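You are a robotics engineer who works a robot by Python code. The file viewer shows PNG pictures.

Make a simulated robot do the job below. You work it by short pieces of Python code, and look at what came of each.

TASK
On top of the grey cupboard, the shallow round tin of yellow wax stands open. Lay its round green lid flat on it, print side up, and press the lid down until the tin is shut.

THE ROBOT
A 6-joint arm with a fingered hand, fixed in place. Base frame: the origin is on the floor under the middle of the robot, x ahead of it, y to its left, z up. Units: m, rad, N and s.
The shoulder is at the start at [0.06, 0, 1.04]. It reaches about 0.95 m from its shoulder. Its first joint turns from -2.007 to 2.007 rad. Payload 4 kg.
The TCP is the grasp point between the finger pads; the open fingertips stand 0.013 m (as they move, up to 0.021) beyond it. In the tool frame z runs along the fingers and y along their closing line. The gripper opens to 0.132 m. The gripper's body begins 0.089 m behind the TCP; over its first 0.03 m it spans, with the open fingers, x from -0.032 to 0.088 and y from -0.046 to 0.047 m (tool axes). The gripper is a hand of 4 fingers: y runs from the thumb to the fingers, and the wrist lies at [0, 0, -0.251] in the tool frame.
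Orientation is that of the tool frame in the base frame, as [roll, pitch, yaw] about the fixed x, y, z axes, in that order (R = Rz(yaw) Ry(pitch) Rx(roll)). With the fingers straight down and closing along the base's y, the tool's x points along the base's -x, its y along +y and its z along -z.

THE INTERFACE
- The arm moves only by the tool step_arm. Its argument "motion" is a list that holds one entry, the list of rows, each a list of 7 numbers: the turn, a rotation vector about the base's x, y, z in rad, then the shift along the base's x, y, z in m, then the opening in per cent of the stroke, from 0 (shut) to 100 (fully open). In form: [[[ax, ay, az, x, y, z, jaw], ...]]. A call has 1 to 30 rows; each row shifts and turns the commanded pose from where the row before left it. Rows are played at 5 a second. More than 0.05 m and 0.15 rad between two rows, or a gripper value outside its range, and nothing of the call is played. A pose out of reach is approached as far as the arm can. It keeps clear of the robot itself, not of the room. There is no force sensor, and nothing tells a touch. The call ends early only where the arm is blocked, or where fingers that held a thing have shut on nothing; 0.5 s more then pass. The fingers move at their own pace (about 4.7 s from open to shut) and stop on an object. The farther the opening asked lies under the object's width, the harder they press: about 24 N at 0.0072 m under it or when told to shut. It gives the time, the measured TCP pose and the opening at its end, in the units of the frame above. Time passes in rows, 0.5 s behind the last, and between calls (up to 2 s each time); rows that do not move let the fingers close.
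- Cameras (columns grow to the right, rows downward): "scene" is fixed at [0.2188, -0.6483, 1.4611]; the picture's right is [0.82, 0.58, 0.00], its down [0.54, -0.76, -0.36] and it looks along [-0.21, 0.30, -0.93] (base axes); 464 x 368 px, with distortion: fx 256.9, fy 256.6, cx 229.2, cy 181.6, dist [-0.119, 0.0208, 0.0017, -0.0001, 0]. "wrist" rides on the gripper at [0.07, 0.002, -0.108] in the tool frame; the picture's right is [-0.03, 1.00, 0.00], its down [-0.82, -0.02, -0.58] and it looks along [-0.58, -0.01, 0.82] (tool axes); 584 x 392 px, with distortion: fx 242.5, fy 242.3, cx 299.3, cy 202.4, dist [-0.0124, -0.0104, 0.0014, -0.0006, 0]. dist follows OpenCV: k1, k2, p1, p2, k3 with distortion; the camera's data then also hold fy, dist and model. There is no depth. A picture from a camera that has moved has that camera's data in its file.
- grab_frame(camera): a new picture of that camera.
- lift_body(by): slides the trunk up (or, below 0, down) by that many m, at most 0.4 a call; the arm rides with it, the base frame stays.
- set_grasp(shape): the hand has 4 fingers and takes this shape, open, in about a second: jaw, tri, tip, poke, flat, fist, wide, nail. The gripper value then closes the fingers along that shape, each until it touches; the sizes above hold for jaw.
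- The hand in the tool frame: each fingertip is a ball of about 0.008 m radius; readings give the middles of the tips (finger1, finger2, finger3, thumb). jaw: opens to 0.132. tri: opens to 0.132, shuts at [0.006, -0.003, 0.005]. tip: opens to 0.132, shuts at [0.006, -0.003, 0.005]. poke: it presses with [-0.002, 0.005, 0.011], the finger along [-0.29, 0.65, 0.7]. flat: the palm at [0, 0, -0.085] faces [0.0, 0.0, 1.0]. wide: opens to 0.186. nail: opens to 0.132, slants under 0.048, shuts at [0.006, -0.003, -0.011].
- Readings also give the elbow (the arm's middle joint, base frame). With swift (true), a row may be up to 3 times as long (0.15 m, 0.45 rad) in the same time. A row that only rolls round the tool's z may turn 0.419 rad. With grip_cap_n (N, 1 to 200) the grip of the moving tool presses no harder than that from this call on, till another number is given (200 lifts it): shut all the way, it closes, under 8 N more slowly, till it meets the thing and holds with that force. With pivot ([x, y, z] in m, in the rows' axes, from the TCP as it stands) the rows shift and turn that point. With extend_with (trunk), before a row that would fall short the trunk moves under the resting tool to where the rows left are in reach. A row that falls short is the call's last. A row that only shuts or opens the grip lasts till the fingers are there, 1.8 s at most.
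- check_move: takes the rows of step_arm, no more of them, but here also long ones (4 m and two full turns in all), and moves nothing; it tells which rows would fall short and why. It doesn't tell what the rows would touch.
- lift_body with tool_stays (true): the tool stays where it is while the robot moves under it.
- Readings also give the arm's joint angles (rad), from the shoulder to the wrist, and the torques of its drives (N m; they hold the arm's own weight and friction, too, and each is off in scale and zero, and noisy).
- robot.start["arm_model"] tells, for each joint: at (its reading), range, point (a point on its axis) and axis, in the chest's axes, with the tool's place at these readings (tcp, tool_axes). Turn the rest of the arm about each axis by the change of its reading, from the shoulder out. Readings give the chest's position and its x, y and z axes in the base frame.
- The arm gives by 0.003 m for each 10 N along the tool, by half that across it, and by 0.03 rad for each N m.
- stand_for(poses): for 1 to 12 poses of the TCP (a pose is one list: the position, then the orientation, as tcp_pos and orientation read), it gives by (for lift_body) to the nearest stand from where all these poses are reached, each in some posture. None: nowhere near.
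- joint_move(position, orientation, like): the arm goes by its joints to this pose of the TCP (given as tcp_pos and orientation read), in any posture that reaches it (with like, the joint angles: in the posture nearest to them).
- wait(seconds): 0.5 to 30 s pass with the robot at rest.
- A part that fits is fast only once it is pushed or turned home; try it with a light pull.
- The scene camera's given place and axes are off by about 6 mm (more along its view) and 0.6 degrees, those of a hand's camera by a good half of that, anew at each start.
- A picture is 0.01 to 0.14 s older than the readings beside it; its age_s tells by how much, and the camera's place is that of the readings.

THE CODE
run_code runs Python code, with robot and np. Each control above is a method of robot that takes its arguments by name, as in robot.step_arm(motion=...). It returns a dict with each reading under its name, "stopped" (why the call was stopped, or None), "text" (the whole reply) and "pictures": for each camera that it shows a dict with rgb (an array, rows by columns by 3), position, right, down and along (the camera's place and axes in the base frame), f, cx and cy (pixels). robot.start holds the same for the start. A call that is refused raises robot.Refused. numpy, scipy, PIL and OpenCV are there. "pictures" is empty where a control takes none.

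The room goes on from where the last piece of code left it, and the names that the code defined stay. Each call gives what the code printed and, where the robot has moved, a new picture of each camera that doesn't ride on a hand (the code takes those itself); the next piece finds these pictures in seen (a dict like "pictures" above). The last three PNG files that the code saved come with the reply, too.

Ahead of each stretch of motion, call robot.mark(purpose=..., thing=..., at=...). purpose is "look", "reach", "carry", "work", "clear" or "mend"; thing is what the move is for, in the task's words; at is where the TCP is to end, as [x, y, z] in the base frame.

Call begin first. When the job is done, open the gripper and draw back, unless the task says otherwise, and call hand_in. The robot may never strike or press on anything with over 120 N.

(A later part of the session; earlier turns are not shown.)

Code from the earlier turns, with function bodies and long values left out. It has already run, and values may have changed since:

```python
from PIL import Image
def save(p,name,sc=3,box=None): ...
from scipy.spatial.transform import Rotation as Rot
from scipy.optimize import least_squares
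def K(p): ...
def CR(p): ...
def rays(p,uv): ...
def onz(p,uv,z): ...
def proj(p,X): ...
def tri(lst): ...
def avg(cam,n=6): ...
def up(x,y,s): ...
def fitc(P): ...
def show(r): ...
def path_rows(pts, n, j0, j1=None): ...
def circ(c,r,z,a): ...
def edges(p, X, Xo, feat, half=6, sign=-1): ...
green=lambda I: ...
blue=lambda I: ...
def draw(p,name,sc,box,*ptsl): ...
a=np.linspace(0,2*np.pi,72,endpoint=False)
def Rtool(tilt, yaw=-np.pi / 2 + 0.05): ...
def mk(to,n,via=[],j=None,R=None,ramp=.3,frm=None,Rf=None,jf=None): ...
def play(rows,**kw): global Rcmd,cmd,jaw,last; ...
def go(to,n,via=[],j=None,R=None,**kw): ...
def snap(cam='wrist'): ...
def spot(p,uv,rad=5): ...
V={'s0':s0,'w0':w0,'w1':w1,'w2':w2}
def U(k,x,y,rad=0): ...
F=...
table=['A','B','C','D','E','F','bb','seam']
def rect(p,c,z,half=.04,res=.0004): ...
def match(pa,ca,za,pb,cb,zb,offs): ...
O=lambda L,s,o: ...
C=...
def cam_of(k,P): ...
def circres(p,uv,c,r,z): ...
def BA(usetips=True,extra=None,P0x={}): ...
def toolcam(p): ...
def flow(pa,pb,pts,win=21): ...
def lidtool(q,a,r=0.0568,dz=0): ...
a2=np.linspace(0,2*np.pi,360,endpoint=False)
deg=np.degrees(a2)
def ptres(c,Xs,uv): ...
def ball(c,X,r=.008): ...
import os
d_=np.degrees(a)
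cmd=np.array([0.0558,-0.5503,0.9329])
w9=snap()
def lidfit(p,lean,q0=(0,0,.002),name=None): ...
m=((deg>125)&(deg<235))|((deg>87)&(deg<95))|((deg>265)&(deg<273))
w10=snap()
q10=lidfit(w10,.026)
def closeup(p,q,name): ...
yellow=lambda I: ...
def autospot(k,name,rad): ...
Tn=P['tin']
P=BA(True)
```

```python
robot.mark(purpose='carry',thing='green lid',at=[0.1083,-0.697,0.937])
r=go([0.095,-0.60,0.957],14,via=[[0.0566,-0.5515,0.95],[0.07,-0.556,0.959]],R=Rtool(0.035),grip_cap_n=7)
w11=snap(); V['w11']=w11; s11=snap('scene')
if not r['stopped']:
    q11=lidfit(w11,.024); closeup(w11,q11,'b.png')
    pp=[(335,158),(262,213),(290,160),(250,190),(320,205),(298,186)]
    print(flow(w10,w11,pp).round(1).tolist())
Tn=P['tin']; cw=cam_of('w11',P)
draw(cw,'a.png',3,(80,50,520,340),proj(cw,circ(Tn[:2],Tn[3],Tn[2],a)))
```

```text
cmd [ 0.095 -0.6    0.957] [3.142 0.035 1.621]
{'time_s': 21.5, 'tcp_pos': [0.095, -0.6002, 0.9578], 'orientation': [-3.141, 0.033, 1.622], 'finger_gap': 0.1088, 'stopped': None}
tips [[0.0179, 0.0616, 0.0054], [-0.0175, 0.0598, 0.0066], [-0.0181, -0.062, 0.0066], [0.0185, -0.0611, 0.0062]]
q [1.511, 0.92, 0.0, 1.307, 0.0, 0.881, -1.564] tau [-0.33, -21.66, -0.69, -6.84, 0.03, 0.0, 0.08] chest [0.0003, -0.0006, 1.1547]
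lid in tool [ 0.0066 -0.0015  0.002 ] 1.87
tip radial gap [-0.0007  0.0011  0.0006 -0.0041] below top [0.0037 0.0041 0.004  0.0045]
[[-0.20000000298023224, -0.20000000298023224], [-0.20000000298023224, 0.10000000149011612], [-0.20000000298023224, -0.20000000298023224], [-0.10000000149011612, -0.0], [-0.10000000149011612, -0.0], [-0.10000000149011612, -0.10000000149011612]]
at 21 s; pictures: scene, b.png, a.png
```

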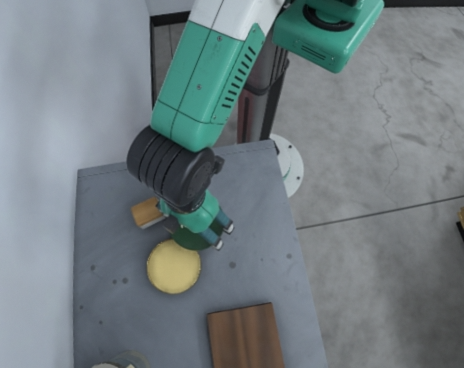

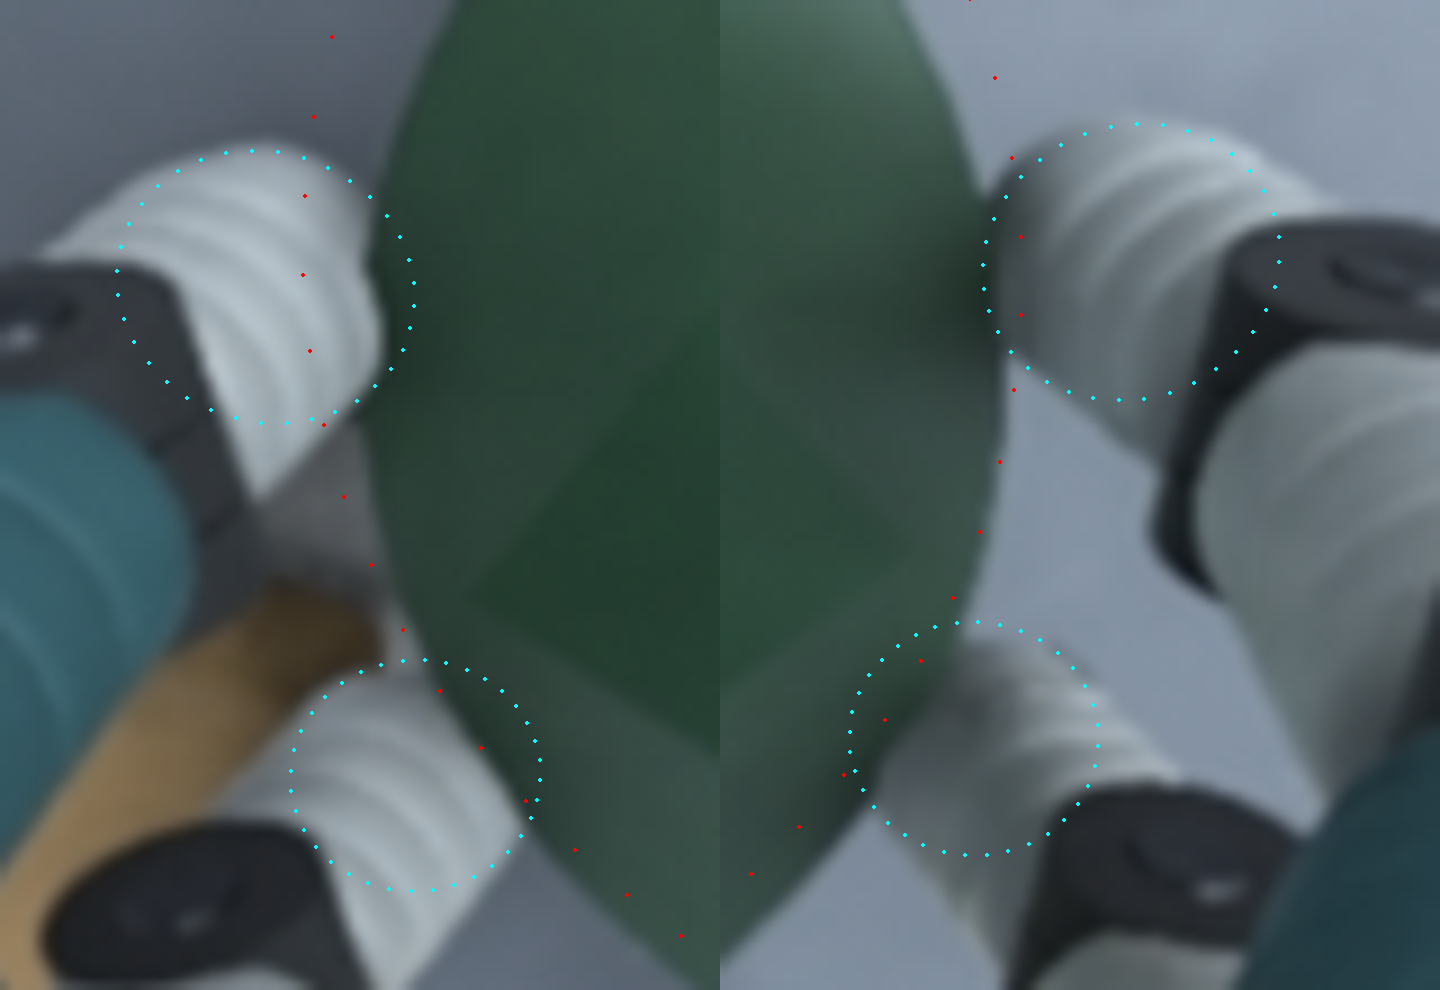

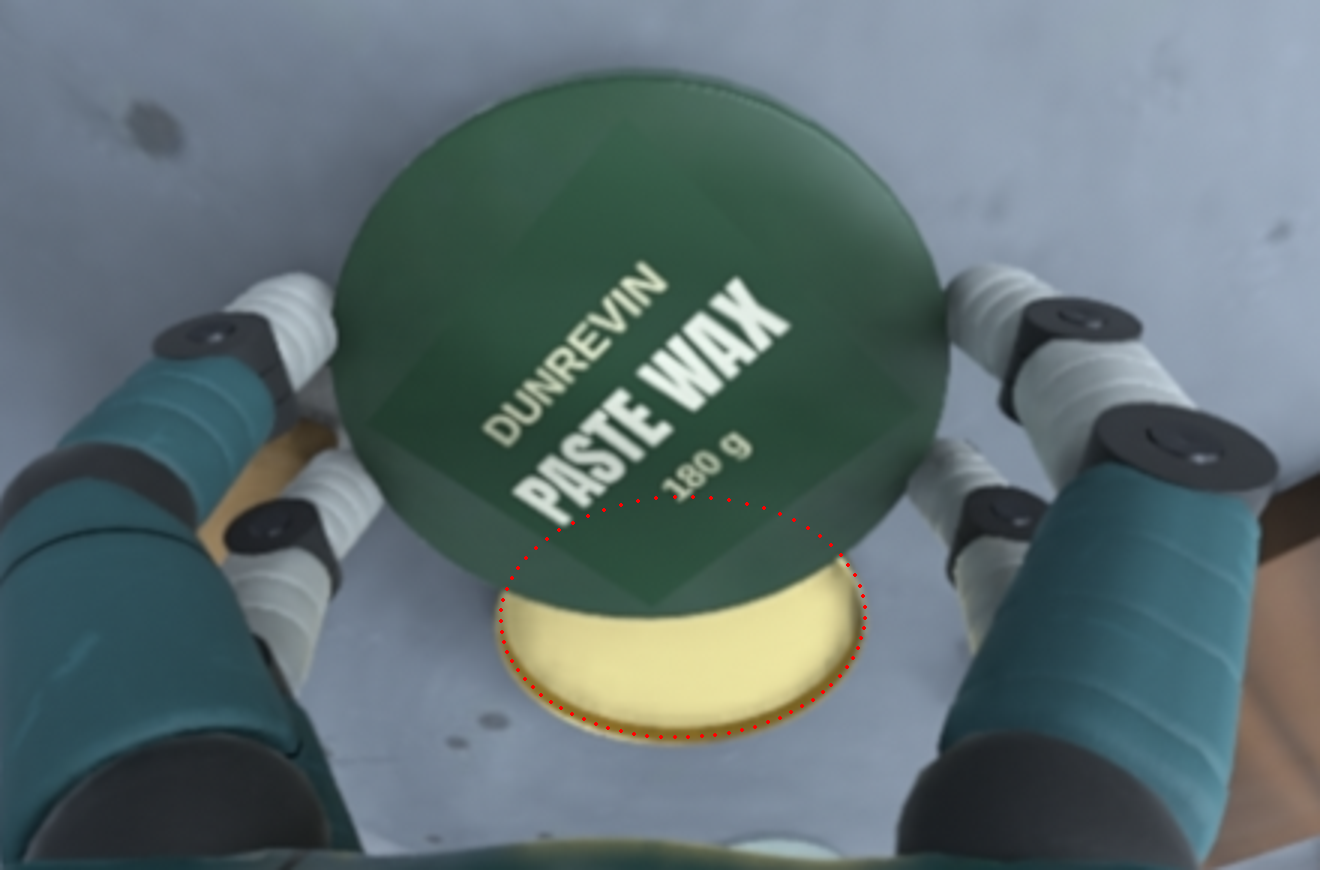

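```python
def addspot(k,name,uv,rad): F[name].append((k,spot(V[k],np.array(uv),rad)))
addspot('w11','E',O([(155,128)],3,[80,50])[0],16); addspot('w11','G',O([(492,720)],3,[80,50])[0],8); addspot('w11','C',O([(1280,231)],3,[80,50])[0],8)
table+=['G','H']
e,st=edges(cw,circ(Tn[:2],Tn[3],Tn[2],a),circ(Tn[:2],Tn[3]+.001,Tn[2],a),yellow,4); ok=(st>6)&(e[:,1]>252)
C['tin'].append(('w11',e[ok]))
P=BA(True); Tn=P['tin']
q10=lidfit(w10,.024)
Rp=Rtool(0.042)
def tcp_for(R,ztop): return np.r_[Tn[:2],ztop]-R.apply(q10[:3])
tg=tcp_for(Rp,0.947); print(tg)
rows=mk(tg,14,via=[[0.106,-0.67,0.957]],R=Rp)
print(robot.check_move(motion=[rows+[[0,0,0,0,-.003,-.015,72]]])['text'])
```

```text
{'scene': 0.8, 'mount': 1.0, 'tr': 0.2, 'vw0': 0.9, 'vw1': 0.4, 'vw2': 0.6, 'vw3': 0.4, 'vw6': 0.7, 'vw7': 1.3, 'vw8': 0.4, 'vw11': 0.9, 'A': 0.5, 'B': 0.4, 'C': 0.5, 'D': 1.3, 'E': 1.2, 'F': 2.1, 'bt': 0.8, 'bb': 0.3, 'seam': 0.2, 'bolt1': 0.1, 'bolt2': 0.0, 't0': 0.3, 't1': 0.4, 't2': 0.3, 't3': 0.4, 'G': 0.6, 'H': 0.5, 'lidw0': 0.3, 'lidw1': 0.3, 'lidw2': 0.2, 'lids0': 0.6, 'lidw3': 0.2, 'tins0': 0.4, 'tinw0': 0.4, 'tinw1': 0.5, 'tinw2': 0.2, 'tinw6': 0.2, 'tinw7': 0.3, 'tinw8': 0.5, 'tinw11': 0.3, 'tinbw2': 1.2, 'tinbw1': 1.5, 'tinbw0': 1.6, 'lidbw3': 0.9, 'tipw23': 0.3, 'tipw22': 0.7, 'tipw20': 0.5, 'tipw21': 0.5, 'tipw33': 0.3, 'tipw32': 0.3, 'tipw30': 0.8, 'tipw31': 0.3}
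scene [-0.0027 -0.0075 -0.0018  0.0026  0.0023  0.0074] +- [0.0026 0.0023 0.0017 0.0038 0.0046 0.0022]
mount [ 0.0018  0.0024 -0.0054 -0.      0.0047 -0.0031] +- [0.0003 0.0003 0.0006 0.0013 0.0013 0.002 ]
zt [0.9001] +- [0.0009]
lid [ 0.0912 -0.4014  0.9112  0.0569] +- [0.0003 0.0003 0.0009 0.0002]
tin [ 0.1073 -0.6972  0.9283  0.0539] +- [0.0006 0.0009 0.0009 0.0002]
tr [0.0081] +- [0.0003]
vw0 [-0.0006  0.0004  0.001  -0.0004  0.0009 -0.0001] +- [0.0005 0.0004 0.0006 0.0011 0.0014 0.001 ]
vw1 [-0.      0.     -0.0005  0.0007 -0.0005 -0.0005] +- [0.0004 0.0004 0.0004 0.0011 0.0013 0.001 ]
vw2 [ 0.0002 -0.0002  0.0004  0.0014  0.0005  0.0013] +- [0.0003 0.0004 0.0004 0.0013 0.0013 0.001 ]
vw3 [ 0.0005 -0.0002  0.0001 -0.0002 -0.0004 -0.0003] +- [0.0003 0.0004 0.0004 0.0014 0.0014 0.0012]
vw6 [ 0.0005 -0.0004 -0.0006 -0.0007 -0.0008 -0.0002] +- [0.0005 0.0005 0.0005 0.0013 0.0014 0.0012]
vw7 [-0.0004  0.0004  0.0015 -0.0027  0.0004 -0.0001] +- [0.0004 0.0004 0.0005 0.0018 0.0013 0.0012]
vw8 [-0.0003  0.0002 -0.0004  0.0001  0.0001 -0.0003] +- [0.0004 0.0005 0.0005 0.0015 0.0015 0.0014]
vw11 [ 0.0003 -0.0001 -0.0011  0.0017  0.0002  0.0004] +- [0.0004 0.0005 0.0004 0.0015 0.0014 0.0012]
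lid in tool [-0.0003 -0.0007  0.0029] 0.11
[ 0.10793254 -0.69668466  0.94987799]
every row is in reach
fingertips at the last pose, as now bent (base frame): [[0.169, -0.679, 0.929], [0.169, -0.715, 0.93], [0.048, -0.722, 0.93], [0.047, -0.685, 0.929]]
at 21 s; pictures: scene
```

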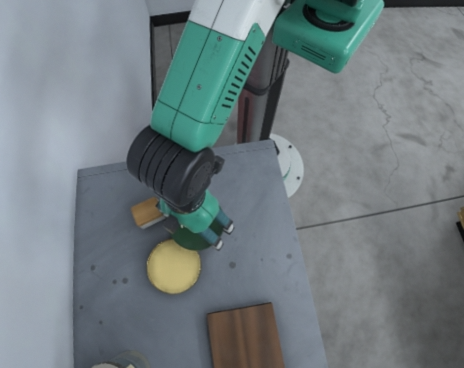

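```python
robot.mark(purpose='carry',thing='green lid',at=[0.1079,-0.6967,0.936])
tg=tcp_for(Rp,0.9495)
r=play(mk(tg,15,via=[[0.106,-0.67,0.957]],R=Rp,ramp=.4),grip_cap_n=7)
w12=snap(); V['w12']=w12; s12=snap('scene')
print(flow(w10,w12,pp).round(1).tolist())
cw=cam_of('w12',P)
draw(cw,'a.png',3,(80,0,520,340),proj(cw,circ(Tn[:2],Tn[3],Tn[2],a)),proj(cw,circ(Tn[:2],Tn[3],P['zt'][0],a)),proj(cw,[np.r_[P['p'+n][:2],P['zt']] for n in 'ADFGH']))
save(s12,'b.png',7,(110,190,250,320))
save(w12,'c.png',7,(190,30,400,130))
```

```text
cmd [ 0.1079 -0.6967  0.9524] [-3.142  0.042  1.621]
{'time_s': 24.8, 'tcp_pos': [0.1079, -0.6966, 0.9531], 'orientation': [3.141, 0.033, 1.622], 'finger_gap': 0.1088, 'stopped': None}
tips [[0.0179, 0.0616, 0.0054], [-0.0186, 0.0611, 0.0064], [-0.0181, -0.062, 0.0066], [0.0186, -0.0607, 0.0062]]
q [1.503, 1.337, 0.0, 0.374, 0.0, 1.396, -1.553] tau [-0.26, -25.5, -0.63, -7.58, 0.06, 0.01, 0.08] chest [0.0002, -0.0006, 1.1547]
[[-0.0, -0.30000001192092896], [0.20000000298023224, 0.20000000298023224], [0.10000000149011612, -0.20000000298023224], [0.20000000298023224, 0.0], [0.20000000298023224, 0.10000000149011612], [0.20000000298023224, -0.0]]
at 25 s; pictures: scene, a.png, b.png, c.png
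```

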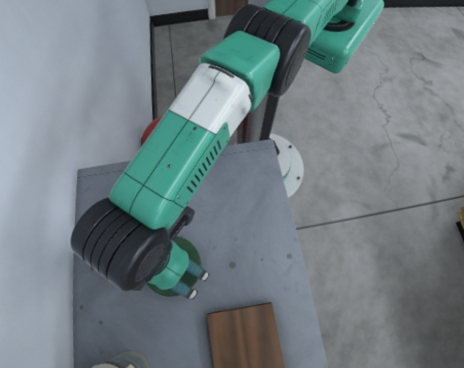

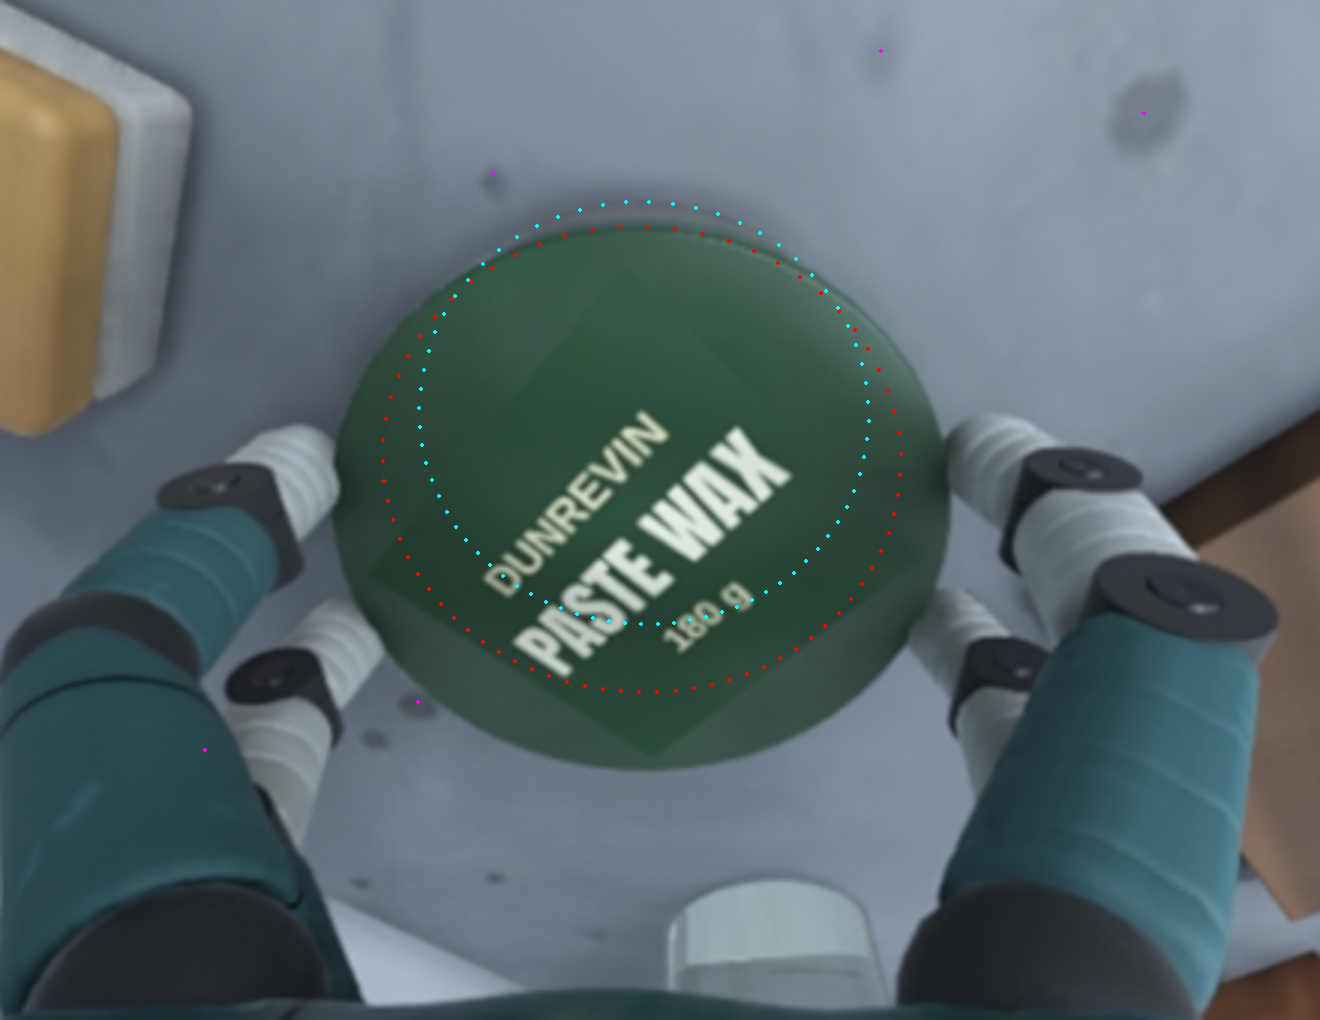

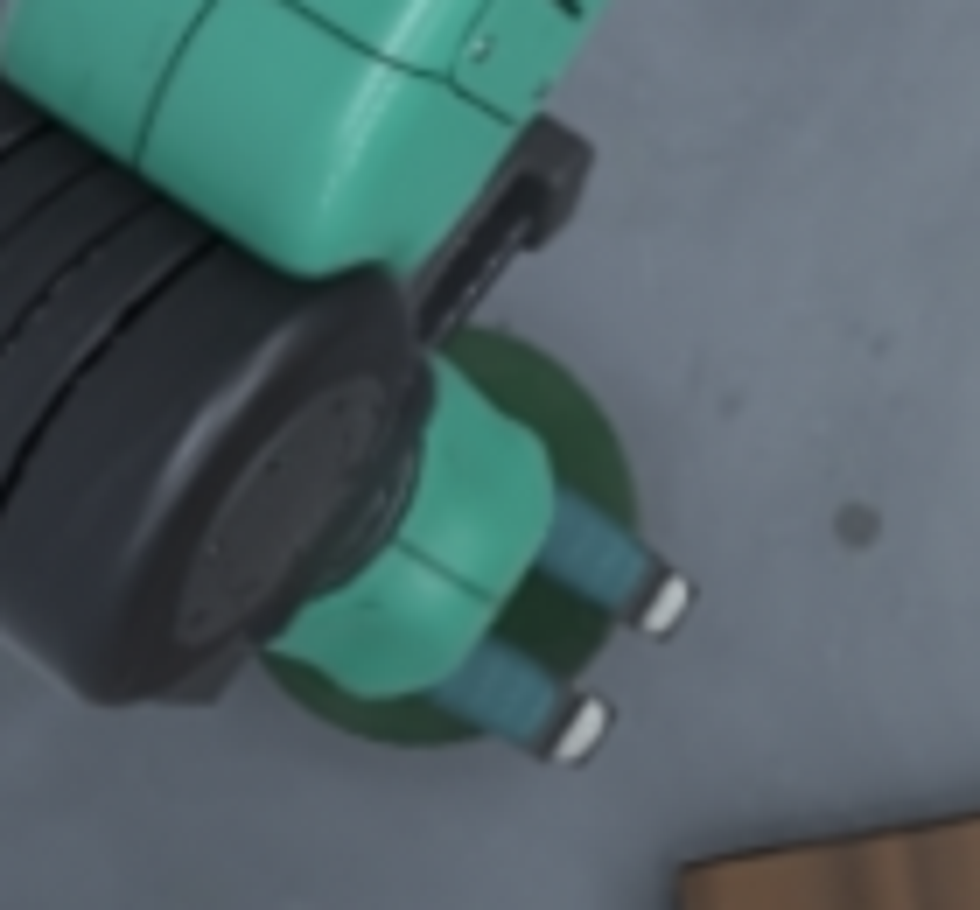

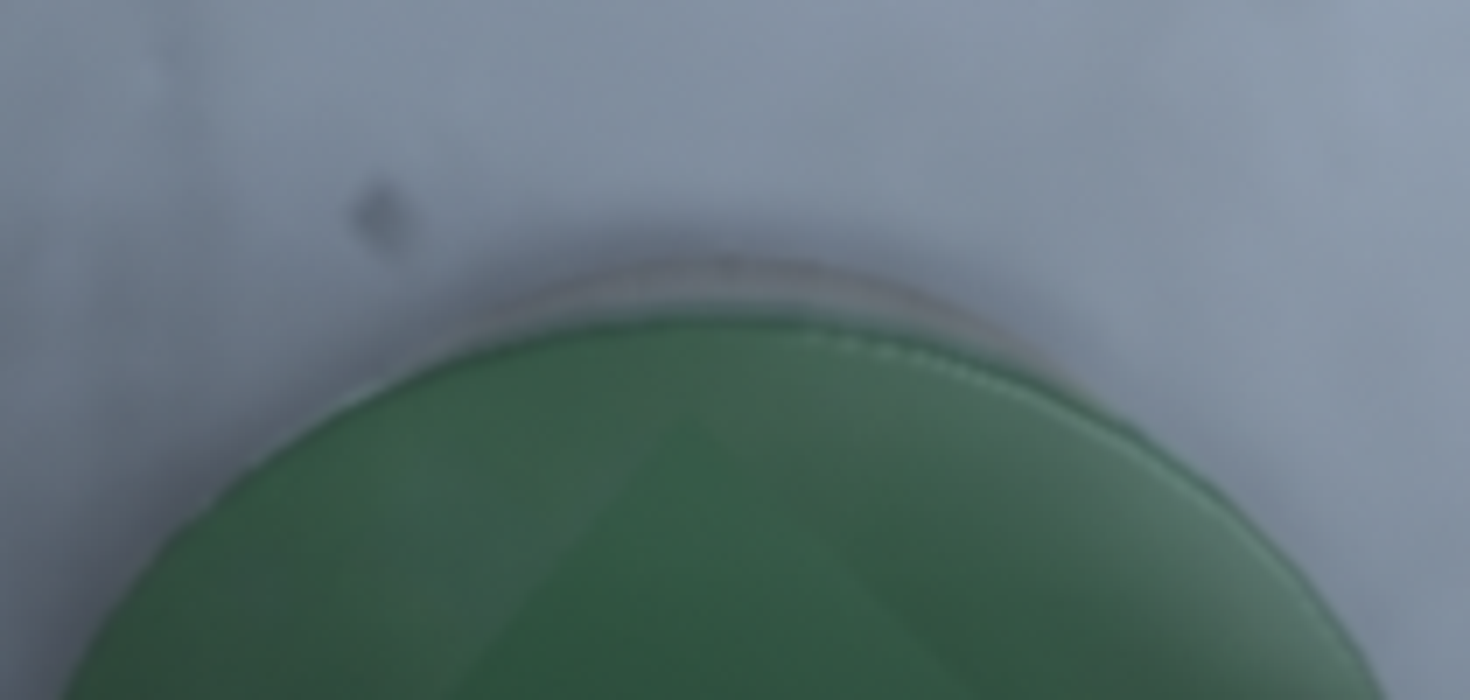

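```python
addspot('w12','A',O([(1147,113)],3,[80,0])[0],24); addspot('w12','F',O([(492,183)],3,[80,0])[0],9); addspot('w12','G',O([(417,707)],3,[80,0])[0],6)
F['G'][-1]=('w12',O([(418,707)],3,[80,0])[0])
F['I']=[U('s0',343,845,4),U('w7',495,604,4),('w11',spot(w11,O([(457,742)],3,[80,50])[0],6)),('w12',spot(w12,O([(375,740)],3,[80,0])[0],8))]; table.append('I')
F['F']=[f for f in F['F'] if f[0]!='w2']
C['tinb'].append(('w12',O([(500,308),(570,281),(650,261),(730,254),(810,260),(890,280),(970,312)],7,[190,30])))
P=BA(True); Tn=P['tin']; q10=lidfit(w10,.024)
cw=cam_of('w12',P); Lw=cw['t']+cw['Rt'].apply(q10[:3]); print('lid by wrist',Lw,'offset',Lw[:2]-Tn[:2])
cs_=cam_of('s0',P); cs_['rgbf']=s12['rgbf']; cs_['rgb']=s12['rgb']
es,st=edges(cs_,circ(Lw[:2],.0568,Lw[2],a),circ(Lw[:2],.058,Lw[2],a),green,3)
ok=((d_>45)&(d_<120))|((d_>250)&(d_<318))
sol=least_squares(lambda x:circres(cs_,es[ok],x[:2],x[2],Lw[2]),[*Lw[:2],.0568],x_scale=.001); print('scene',sol.x,np.std(sol.fun), 'tin in scene',fitc(onz(cs_,C['tin'][0][1],Tn[2])))
draw(cs_,'b.png',10,(130,225,220,305),es[ok],C['tin'][0][1])
```

```text
{'scene': 0.7, 'mount': 0.9, 'tr': 0.3, 'vw0': 1.0, 'vw1': 0.3, 'vw2': 0.6, 'vw3': 0.4, 'vw6': 0.7, 'vw7': 1.5, 'vw8': 0.3, 'vw11': 0.7, 'vw12': 0.6, 'A': 0.5, 'B': 0.4, 'C': 0.5, 'D': 1.3, 'E': 1.3, 'F': 0.3, 'bt': 0.8, 'bb': 0.3, 'seam': 0.3, 'bolt1': 0.1, 'bolt2': 0.0, 't0': 0.3, 't1': 0.4, 't2': 0.3, 't3': 0.4, 'G': 0.6, 'H': 0.3, 'I': 0.4, 'lidw0': 0.3, 'lidw1': 0.3, 'lidw2': 0.2, 'lids0': 0.6, 'lidw3': 0.2, 'tins0': 0.3, 'tinw0': 0.4, 'tinw1': 0.5, 'tinw2': 0.2, 'tinw6': 0.2, 'tinw7': 0.3, 'tinw8': 0.5, 'tinw11': 0.3, 'tinbw2': 1.5, 'tinbw1': 1.9, 'tinbw0': 2.1, 'tinbw12': 0.6, 'lidbw3': 1.0, 'tipw23': 0.3, 'tipw22': 0.7, 'tipw20': 0.5, 'tipw21': 0.4, 'tipw33': 0.3, 'tipw32':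 0.3, 'tipw30': 0.8, 'tipw31': 0.3}
scene [-0.0024 -0.0059 -0.0012 -0.0002  0.0027  0.0078] +- [0.0026 0.0021 0.0015 0.0036 0.0046 0.0019]
mount [ 0.0019  0.0024 -0.0053 -0.      0.0039 -0.0032] +- [0.0003 0.0003 0.0006 0.0013 0.0012 0.0017]
zt [0.9003] +- [0.0008]
lid [ 0.0912 -0.4014  0.9113  0.0569] +- [0.0003 0.0003 0.0008 0.0002]
tin [ 0.1073 -0.6967  0.929   0.0539] +- [0.0004 0.0007 0.0008 0.0002]
tr [0.0081] +- [0.0003]
vw0 [-0.0007  0.0004  0.0011 -0.0005  0.0009 -0.0001] +- [0.0005 0.0004 0.0005 0.0011 0.0014 0.001 ]
vw1 [-0.      0.0001 -0.0004  0.0005 -0.0004 -0.0003] +- [0.0004 0.0004 0.0004 0.0011 0.0013 0.0009]
vw2 [ 0.0002 -0.0002  0.0005  0.0014  0.0004  0.0012] +- [0.0003 0.0004 0.0004 0.0013 0.0013 0.001 ]
vw3 [ 0.0005 -0.0002  0.0001 -0.0003 -0.0003 -0.0004] +- [0.0003 0.0004 0.0004 0.0014 0.0014 0.0012]
vw6 [ 0.0005 -0.0004 -0.0005 -0.0009 -0.0008 -0.0002] +- [0.0005 0.0005 0.0005 0.0013 0.0014 0.0012]
vw7 [-0.0004  0.0005  0.0017 -0.0032  0.0005 -0.    ] +- [0.0004 0.0004 0.0005 0.0019 0.0013 0.0011]
vw8 [-0.0003  0.     -0.0002 -0.      0.0001 -0.0002] +- [0.0004 0.0005 0.0004 0.0015 0.0015 0.0014]
vw11 [ 0.0004 -0.     -0.0008  0.0012  0.0004  0.0007] +- [0.0003 0.0004 0.0004 0.0014 0.0014 0.0011]
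vw12 [-0.0001  0.     -0.0007  0.001  -0.0008 -0.0006] +- [0.0004 0.0005 0.0004 0.0015 0.0015 0.0012]
lid in tool [-0.0004 -0.0007  0.0029] 0.11
lid by wrist [ 0.10714719 -0.69705011  0.94950309] offset [-0.00017688 -0.00036426]
scene [ 0.10754411 -0.69710501  0.05658444] 0.10985331062051115 tin in scene (array([ 0.1071274 , -0.69610507]), np.float64(0.05402324859015599), np.float64(0.00044476483500482467))
at 25 s; pictures: b.png
```

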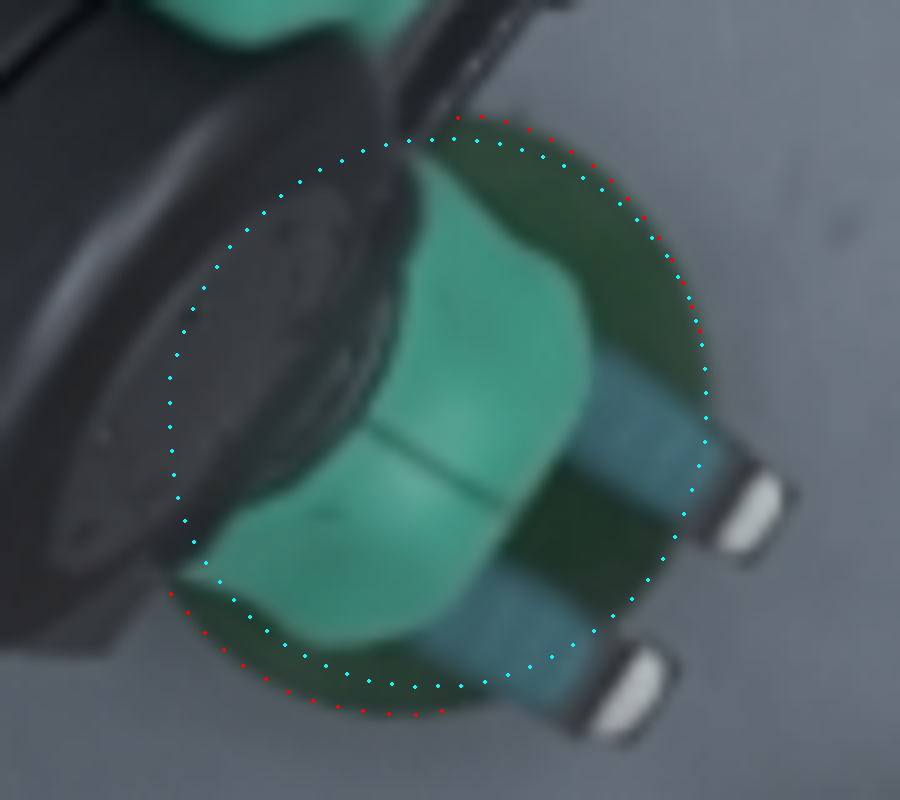

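```python
robot.mark(purpose='carry',thing='green lid',at=[0.1079,-0.6962,0.937])
r=go(cmd+[0,0.0005,-0.015],7,R=Rtool(0.038),grip_cap_n=7)
w13=snap(); s13=snap('scene')
print(flow(w12,w13,pp).round(1).tolist())
def locate(p,names=('A','F','I'),rads={'A':24,'F':9,'I':8,'G':8,'E':14,'H':8,'C':8,'B':12}):
    V['wx']=p; c=cam_of('wx',P); X=np.array([np.r_[P['p'+n][:2],P['zt']] for n in names]); u0=proj(c,X)
    def sp(u,rad):
        I=p['rgbf'].mean(2); x0,y0=np.round(u).astype(int); ys,xs=np.mgrid[max(0,y0-rad):y0+rad+1,max(0,x0-rad):min(584,x0+rad+1)]; W=I[ys,xs]
        f=lambda q:(q[2]+q[3]*(xs-x0)+q[4]*(ys-y0)-q[5]*np.exp(-((q[6]*(xs-q[0])+q[7]*(ys-q[1]))**2+(q[8]*(ys-q[1]))**2))-W).ravel()
        return least_squares(f,[u[0],u[1],W.mean(),0,0,W.mean()-W.min(),2/rad,0,2/rad]).x[:2]
    u=np.array([sp(v,rads[n]) for v,n in zip(u0,names)])
    def f(e):
        c=cam_of('wx',{**P,'vwx':e}); return np.r_[e/([.0007]*3+[.0015]*3),(proj(c,X)-u).ravel()/.35]
    s=least_squares(f,np.zeros(6),x_scale=.001,loss='soft_l1',f_scale=2); c=cam_of('wx',{**P,'vwx':s.x}); V.pop('wx')
    print('spot shifts',(u-u0).round(1).tolist(),'tcp',c['t'].round(4)); return c
cw=locate(w13); print('lid',cw['t']+cw['Rt'].apply(q10[:3]))
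draw(cw,'a.png',3,(80,0,520,340),proj(cw,circ(Tn[:2],Tn[3],P['zt'][0],a[8:28])))
save(s13,'b.png',7,(110,190,250,320))
```

```text
cmd [ 0.1079 -0.6962  0.9374] [3.142 0.038 1.621]
{'time_s': 26.4, 'tcp_pos': [0.1083, -0.6979, 0.938], 'orientation': [3.139, 0.034, 1.62], 'finger_gap': 0.1088, 'stopped': None}
tips [[0.0179, 0.0616, 0.0054], [-0.0186, 0.0611, 0.0064], [-0.0181, -0.062, 0.0066], [0.0186, -0.0607, 0.0062]]
q [1.503, 1.342, 0.0, 0.412, 0.0, 1.353, -1.553] tau [-0.06, -25.05, -0.64, -7.88, 0.08, 0.08, 0.04] chest [0.0002, -0.0006, 1.1547]
[[0.10000000149011612, 0.20000000298023224], [-0.0, -0.0], [-0.0, 0.20000000298023224], [-0.0, 0.10000000149011612], [0.0, 0.0], [-0.0, 0.10000000149011612]]
spot shifts [[0.1, 3.9], [1.2, 3.8], [0.4, 1.6]] tcp [ 0.1078 -0.6962  0.9375]
lid [ 0.10721257 -0.69673532  0.9346327 ]
at 26 s; pictures: scene, a.png, b.png
```

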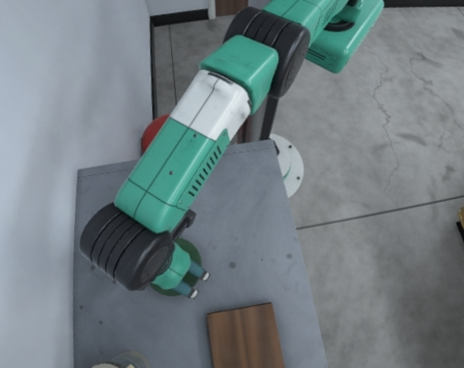

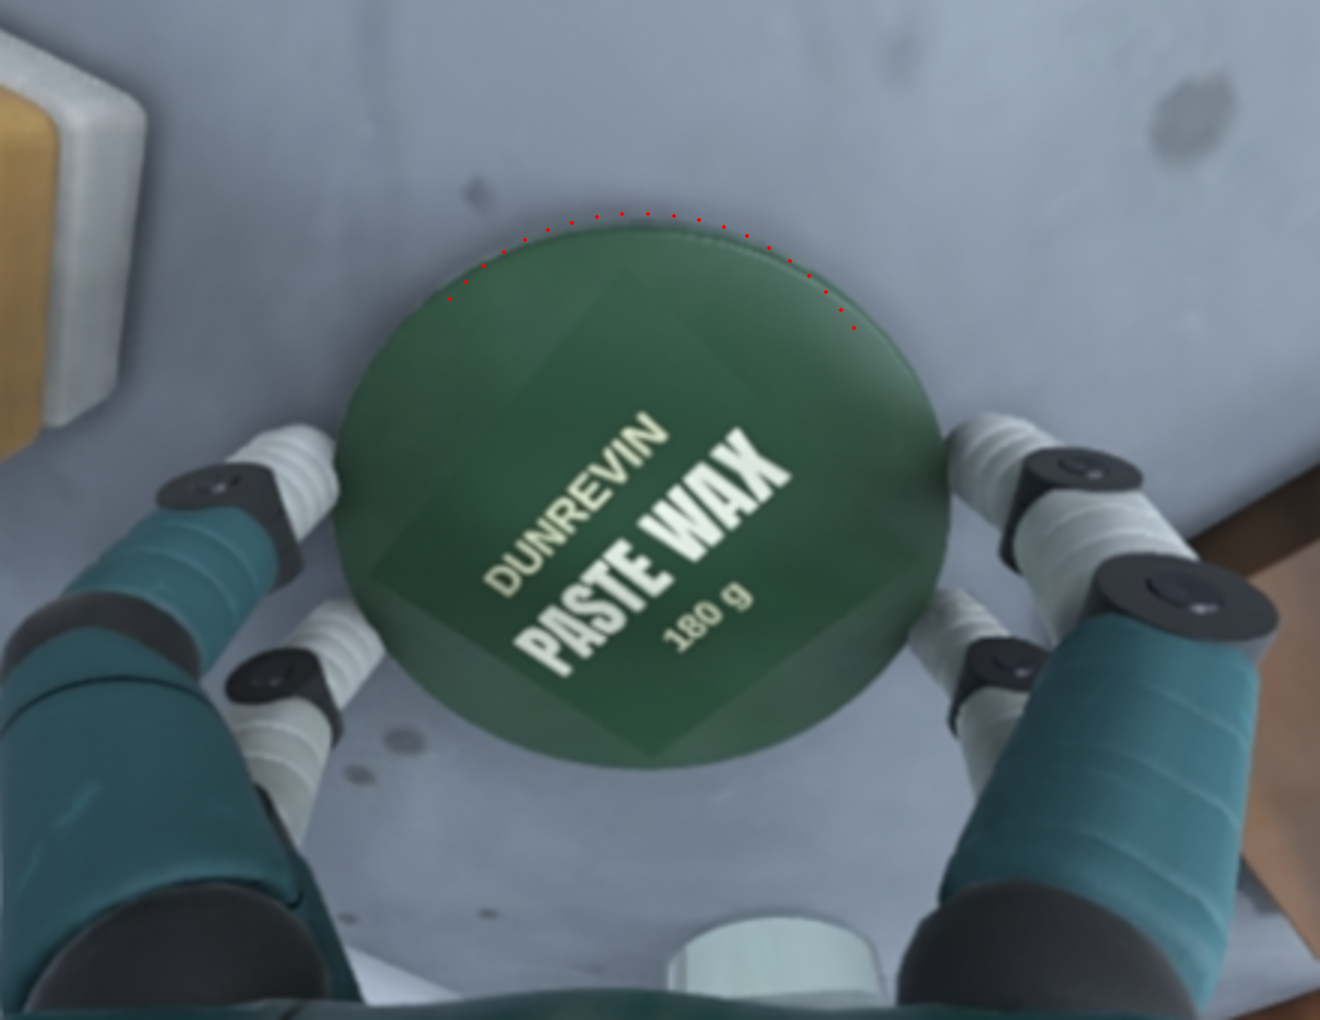

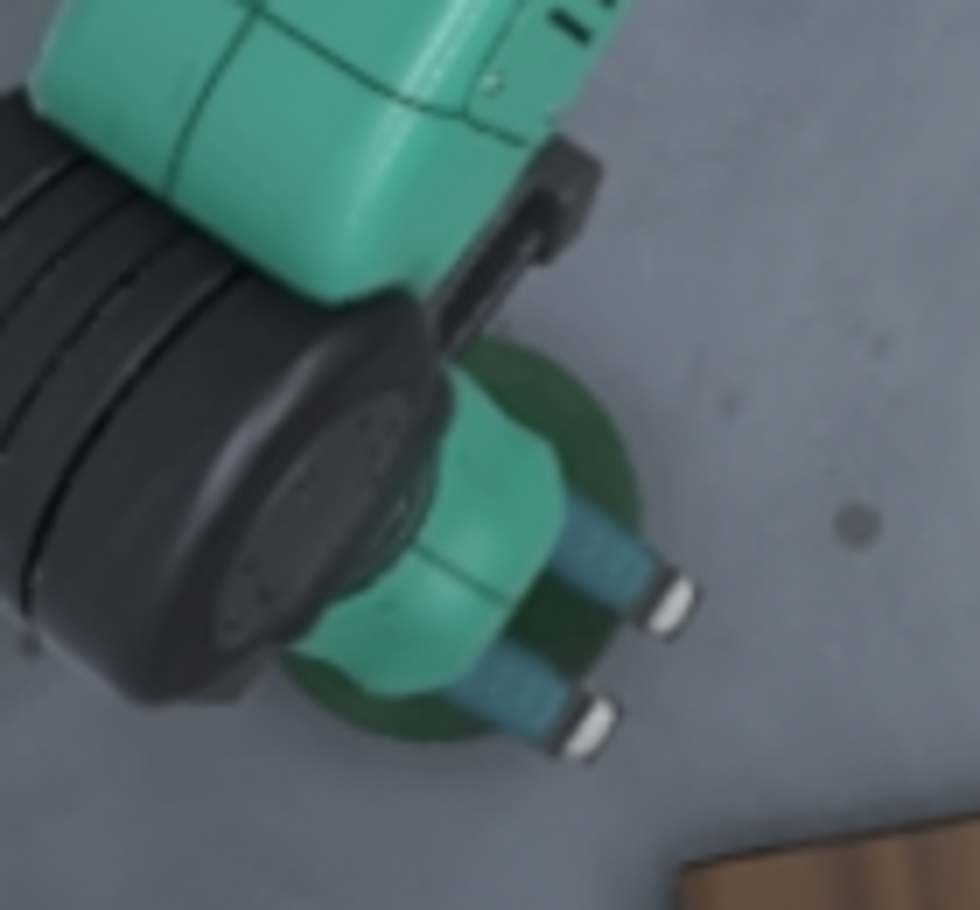

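```python
robot.mark(purpose='carry',thing='green lid',at=[0.1079,-0.6962,0.933])
r=go(cmd+[0,0,-0.0045],3,R=Rtool(0.035),grip_cap_n=7)
w14=snap(); s14=snap('scene')
print(flow(w13,w14,pp).round(1).tolist())
cw=locate(w14); q14=lidfit(w14,.024); print('lid',cw['t']+cw['Rt'].apply(q14[:3]))
draw(cw,'a.png',3,(80,0,520,340),proj(cw,circ(Tn[:2],Tn[3],P['zt'][0],a[8:28])))
```

```text
cmd [ 0.1079 -0.6962  0.9329] [3.142 0.035 1.621]
{'time_s': 27.3, 'tcp_pos': [0.1082, -0.6972, 0.9359], 'orientation': [3.139, 0.034, 1.62], 'finger_gap': 0.1087, 'stopped': None}
tips [[0.0179, 0.0616, 0.0054], [-0.0186, 0.0611, 0.0064], [-0.0181, -0.062, 0.0066], [0.0186, -0.0607, 0.0062]]
q [1.503, 1.344, 0.0, 0.414, 0.002, 1.349, -1.553] tau [-0.11, -21.98, -0.75, -5.46, 0.04, 0.07, 0.05] chest [0.0001, -0.0001, 1.1548]
[[0.20000000298023224, 1.100000023841858], [0.0, 0.6000000238418579], [-0.10000000149011612, 1.2000000476837158], [-0.20000000298023224, 1.0], [0.10000000149011612, 0.699999988079071], [-0.0, 0.8999999761581421]]
spot shifts [[-0.2, 2.1], [0.9, 2.2], [0.3, 0.5]] tcp [ 0.1079 -0.6963  0.9359]
lid in tool [ 0.0001 -0.0005  0.0023] 0.1
lid [ 0.10741338 -0.69628458  0.93358578]
at 27 s; pictures: scene, a.png
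```

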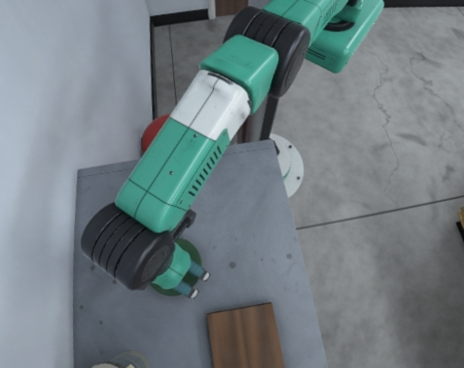

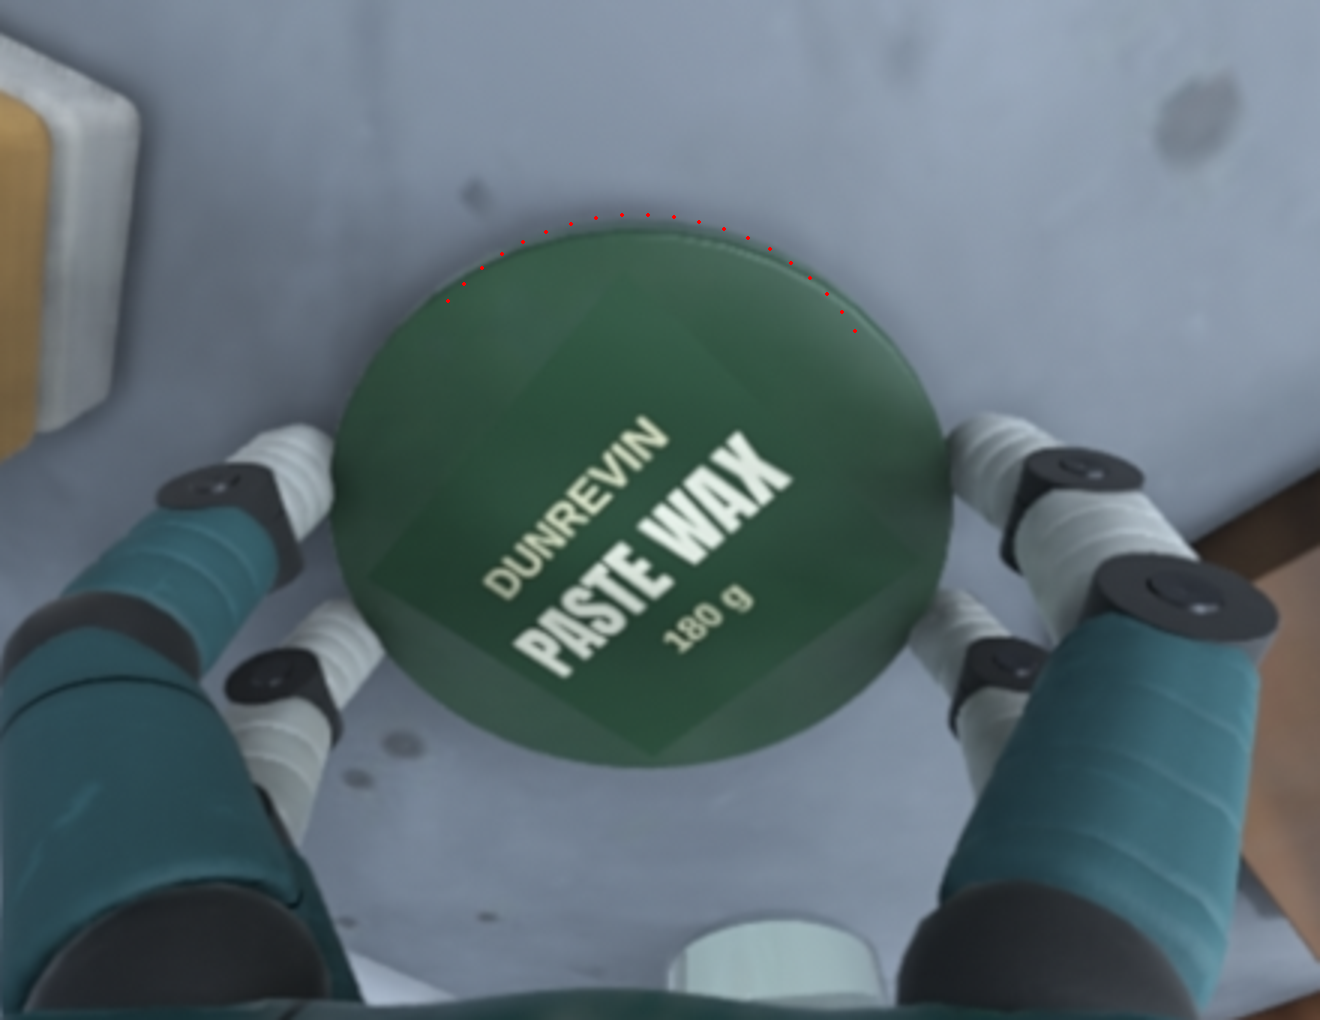

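```python
robot.mark(purpose='reach',thing='top of the green lid',at=[0.1074,-0.6965,0.956])
rows=[[0,0,0,0,0,0.002,90.],[0,0,0,0,0,0.001,90.],[0,0,0,0,0,0.001,90.]]
p1=cmd+[0,0,.004]; p2=np.array([0.1074,-0.6965,0.959])
rows+=mk(p2,4,R=Rtool(0.042),frm=p1,jf=90.)
rows+=[[0,0,0,0,0,-0.0003,j] for j in np.linspace(86,55,8)]
print(robot.check_move(motion=[rows])['text'])
r=play(rows,grip_cap_n=200)
w15=snap(); s15=snap('scene')
cw=locate(w15)
def lidworld(c,z0,name=None,mask=None):
    x=np.r_[Tn[:2],z0]
    for h in (6,3):
        e,st=edges(c,circ(x[:2],.0568,x[2],a2),circ(x[:2],.058,x[2],a2),green,h)
        ok=mask&(st>2)
        s=least_squares(lambda x:circres(c,e[ok],x[:2],.0568,x[2]),x,x_scale=.001,loss='soft_l1',f_scale=.3); x=s.x
    print('lid',x.round(4),'res',np.std(s.fun).round(2))
    if name: draw(c,name,3,(80,0,520,340),e[ok][::3])
    return x
mk_=((deg>235)&(deg<310))|((deg>5)&(deg<35))|((deg>150)&(deg<180))
x15=lidworld(cw,.9336,'a.png',mk_)
```

```text
every row is in reach
fingertips at the last pose, as now bent (base frame): [[0.168, -0.676, 0.951], [0.169, -0.712, 0.952], [0.047, -0.718, 0.952], [0.046, -0.682, 0.95]]
cmd [ 0.1074 -0.6965  0.9566] [3.142 0.042 1.621]
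{'time_s': 31.6, 'tcp_pos': [0.109, -0.6973, 0.957], 'orientation': [3.139, 0.034, 1.62], 'finger_gap': 0.0716, 'stopped': None}
tips [[0.0179, 0.0441, 0.0048], [-0.0174, 0.0436, 0.0051], [-0.0182, -0.0444, 0.0053], [0.0179, -0.0439, 0.0044]]
q [1.503, 1.339, 0.0, 0.356, 0.0, 1.414, -1.553] tau [-0.09, -25.04, -0.66, -7.92, 0.05, 0.05, 0.06] chest [0.0002, -0.0005, 1.1547]
spot shifts [[1.9, 1.8], [2.9, 1.7], [4.2, -5.8]] tcp [ 0.1072 -0.6963  0.9584]
lid [ 0.1072 -0.6965  0.9352] res 0.12
at 32 s; pictures: scene, a.png
```

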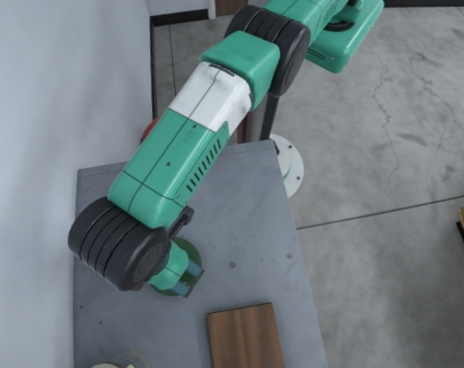

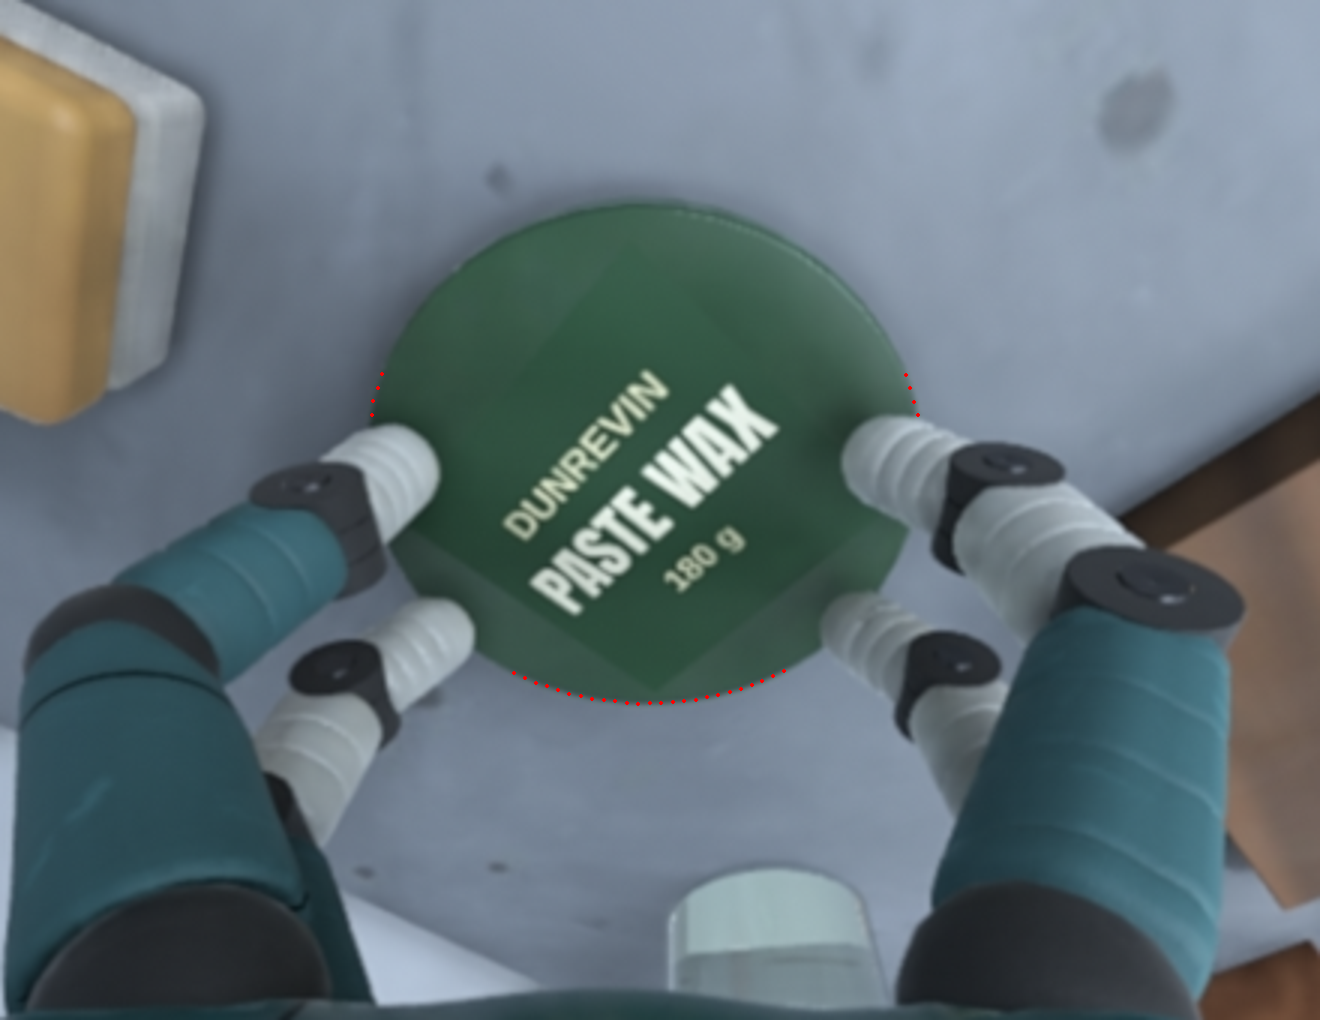

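```python
robot.mark(purpose='work',thing='press the lid down on the tin',at=[0.1072,-0.6968,0.932])
r=go([0.1072,-0.6968,0.932],9,R=Rtool(0.035))
w16=snap(); s16=snap('scene')
V['wx']=w16; c=cam_of('wx',P); V.pop('wx')
cw=locate(w16,('A','F')); mk2=((deg>240)&(deg<305))|((deg>30)&(deg<42))|((deg>143)&(deg<155))
x16=lidworld(cw,.931,'a.png',mk2)
cw15=locate(w15,('A','F')); x15=lidworld(cw15,.9336,None,mk2)
```

```text
cmd [ 0.1072 -0.6968  0.932 ] [3.142 0.035 1.621]
{'time_s': 33.8, 'tcp_pos': [0.1077, -0.6954, 0.9465], 'orientation': [3.137, 0.035, 1.617], 'finger_gap': 0.0716, 'stopped': None}
tips [[0.0179, 0.0441, 0.0048], [-0.0174, 0.0436, 0.0051], [-0.0182, -0.0444, 0.0053], [0.0179, -0.0439, 0.0044]]
q [1.504, 1.361, 0.0, 0.339, 0.005, 1.407, -1.553] tau [-0.32, -6.46, -0.68, 4.01, -0.14, 0.81, 0.02] chest [-0.0007, 0.0028, 1.1543]
spot shifts [[-0.5, -1.9], [0.5, -2.1]] tcp [ 0.1076 -0.6963  0.9476]
lid [ 0.1079 -0.6966  0.9338] res 0.12
spot shifts [[1.9, 1.8], [2.9, 1.7]] tcp [ 0.1075 -0.6965  0.9571]
lid [ 0.1075 -0.6965  0.9339] res 0.11
at 34 s; pictures: scene, a.png
```

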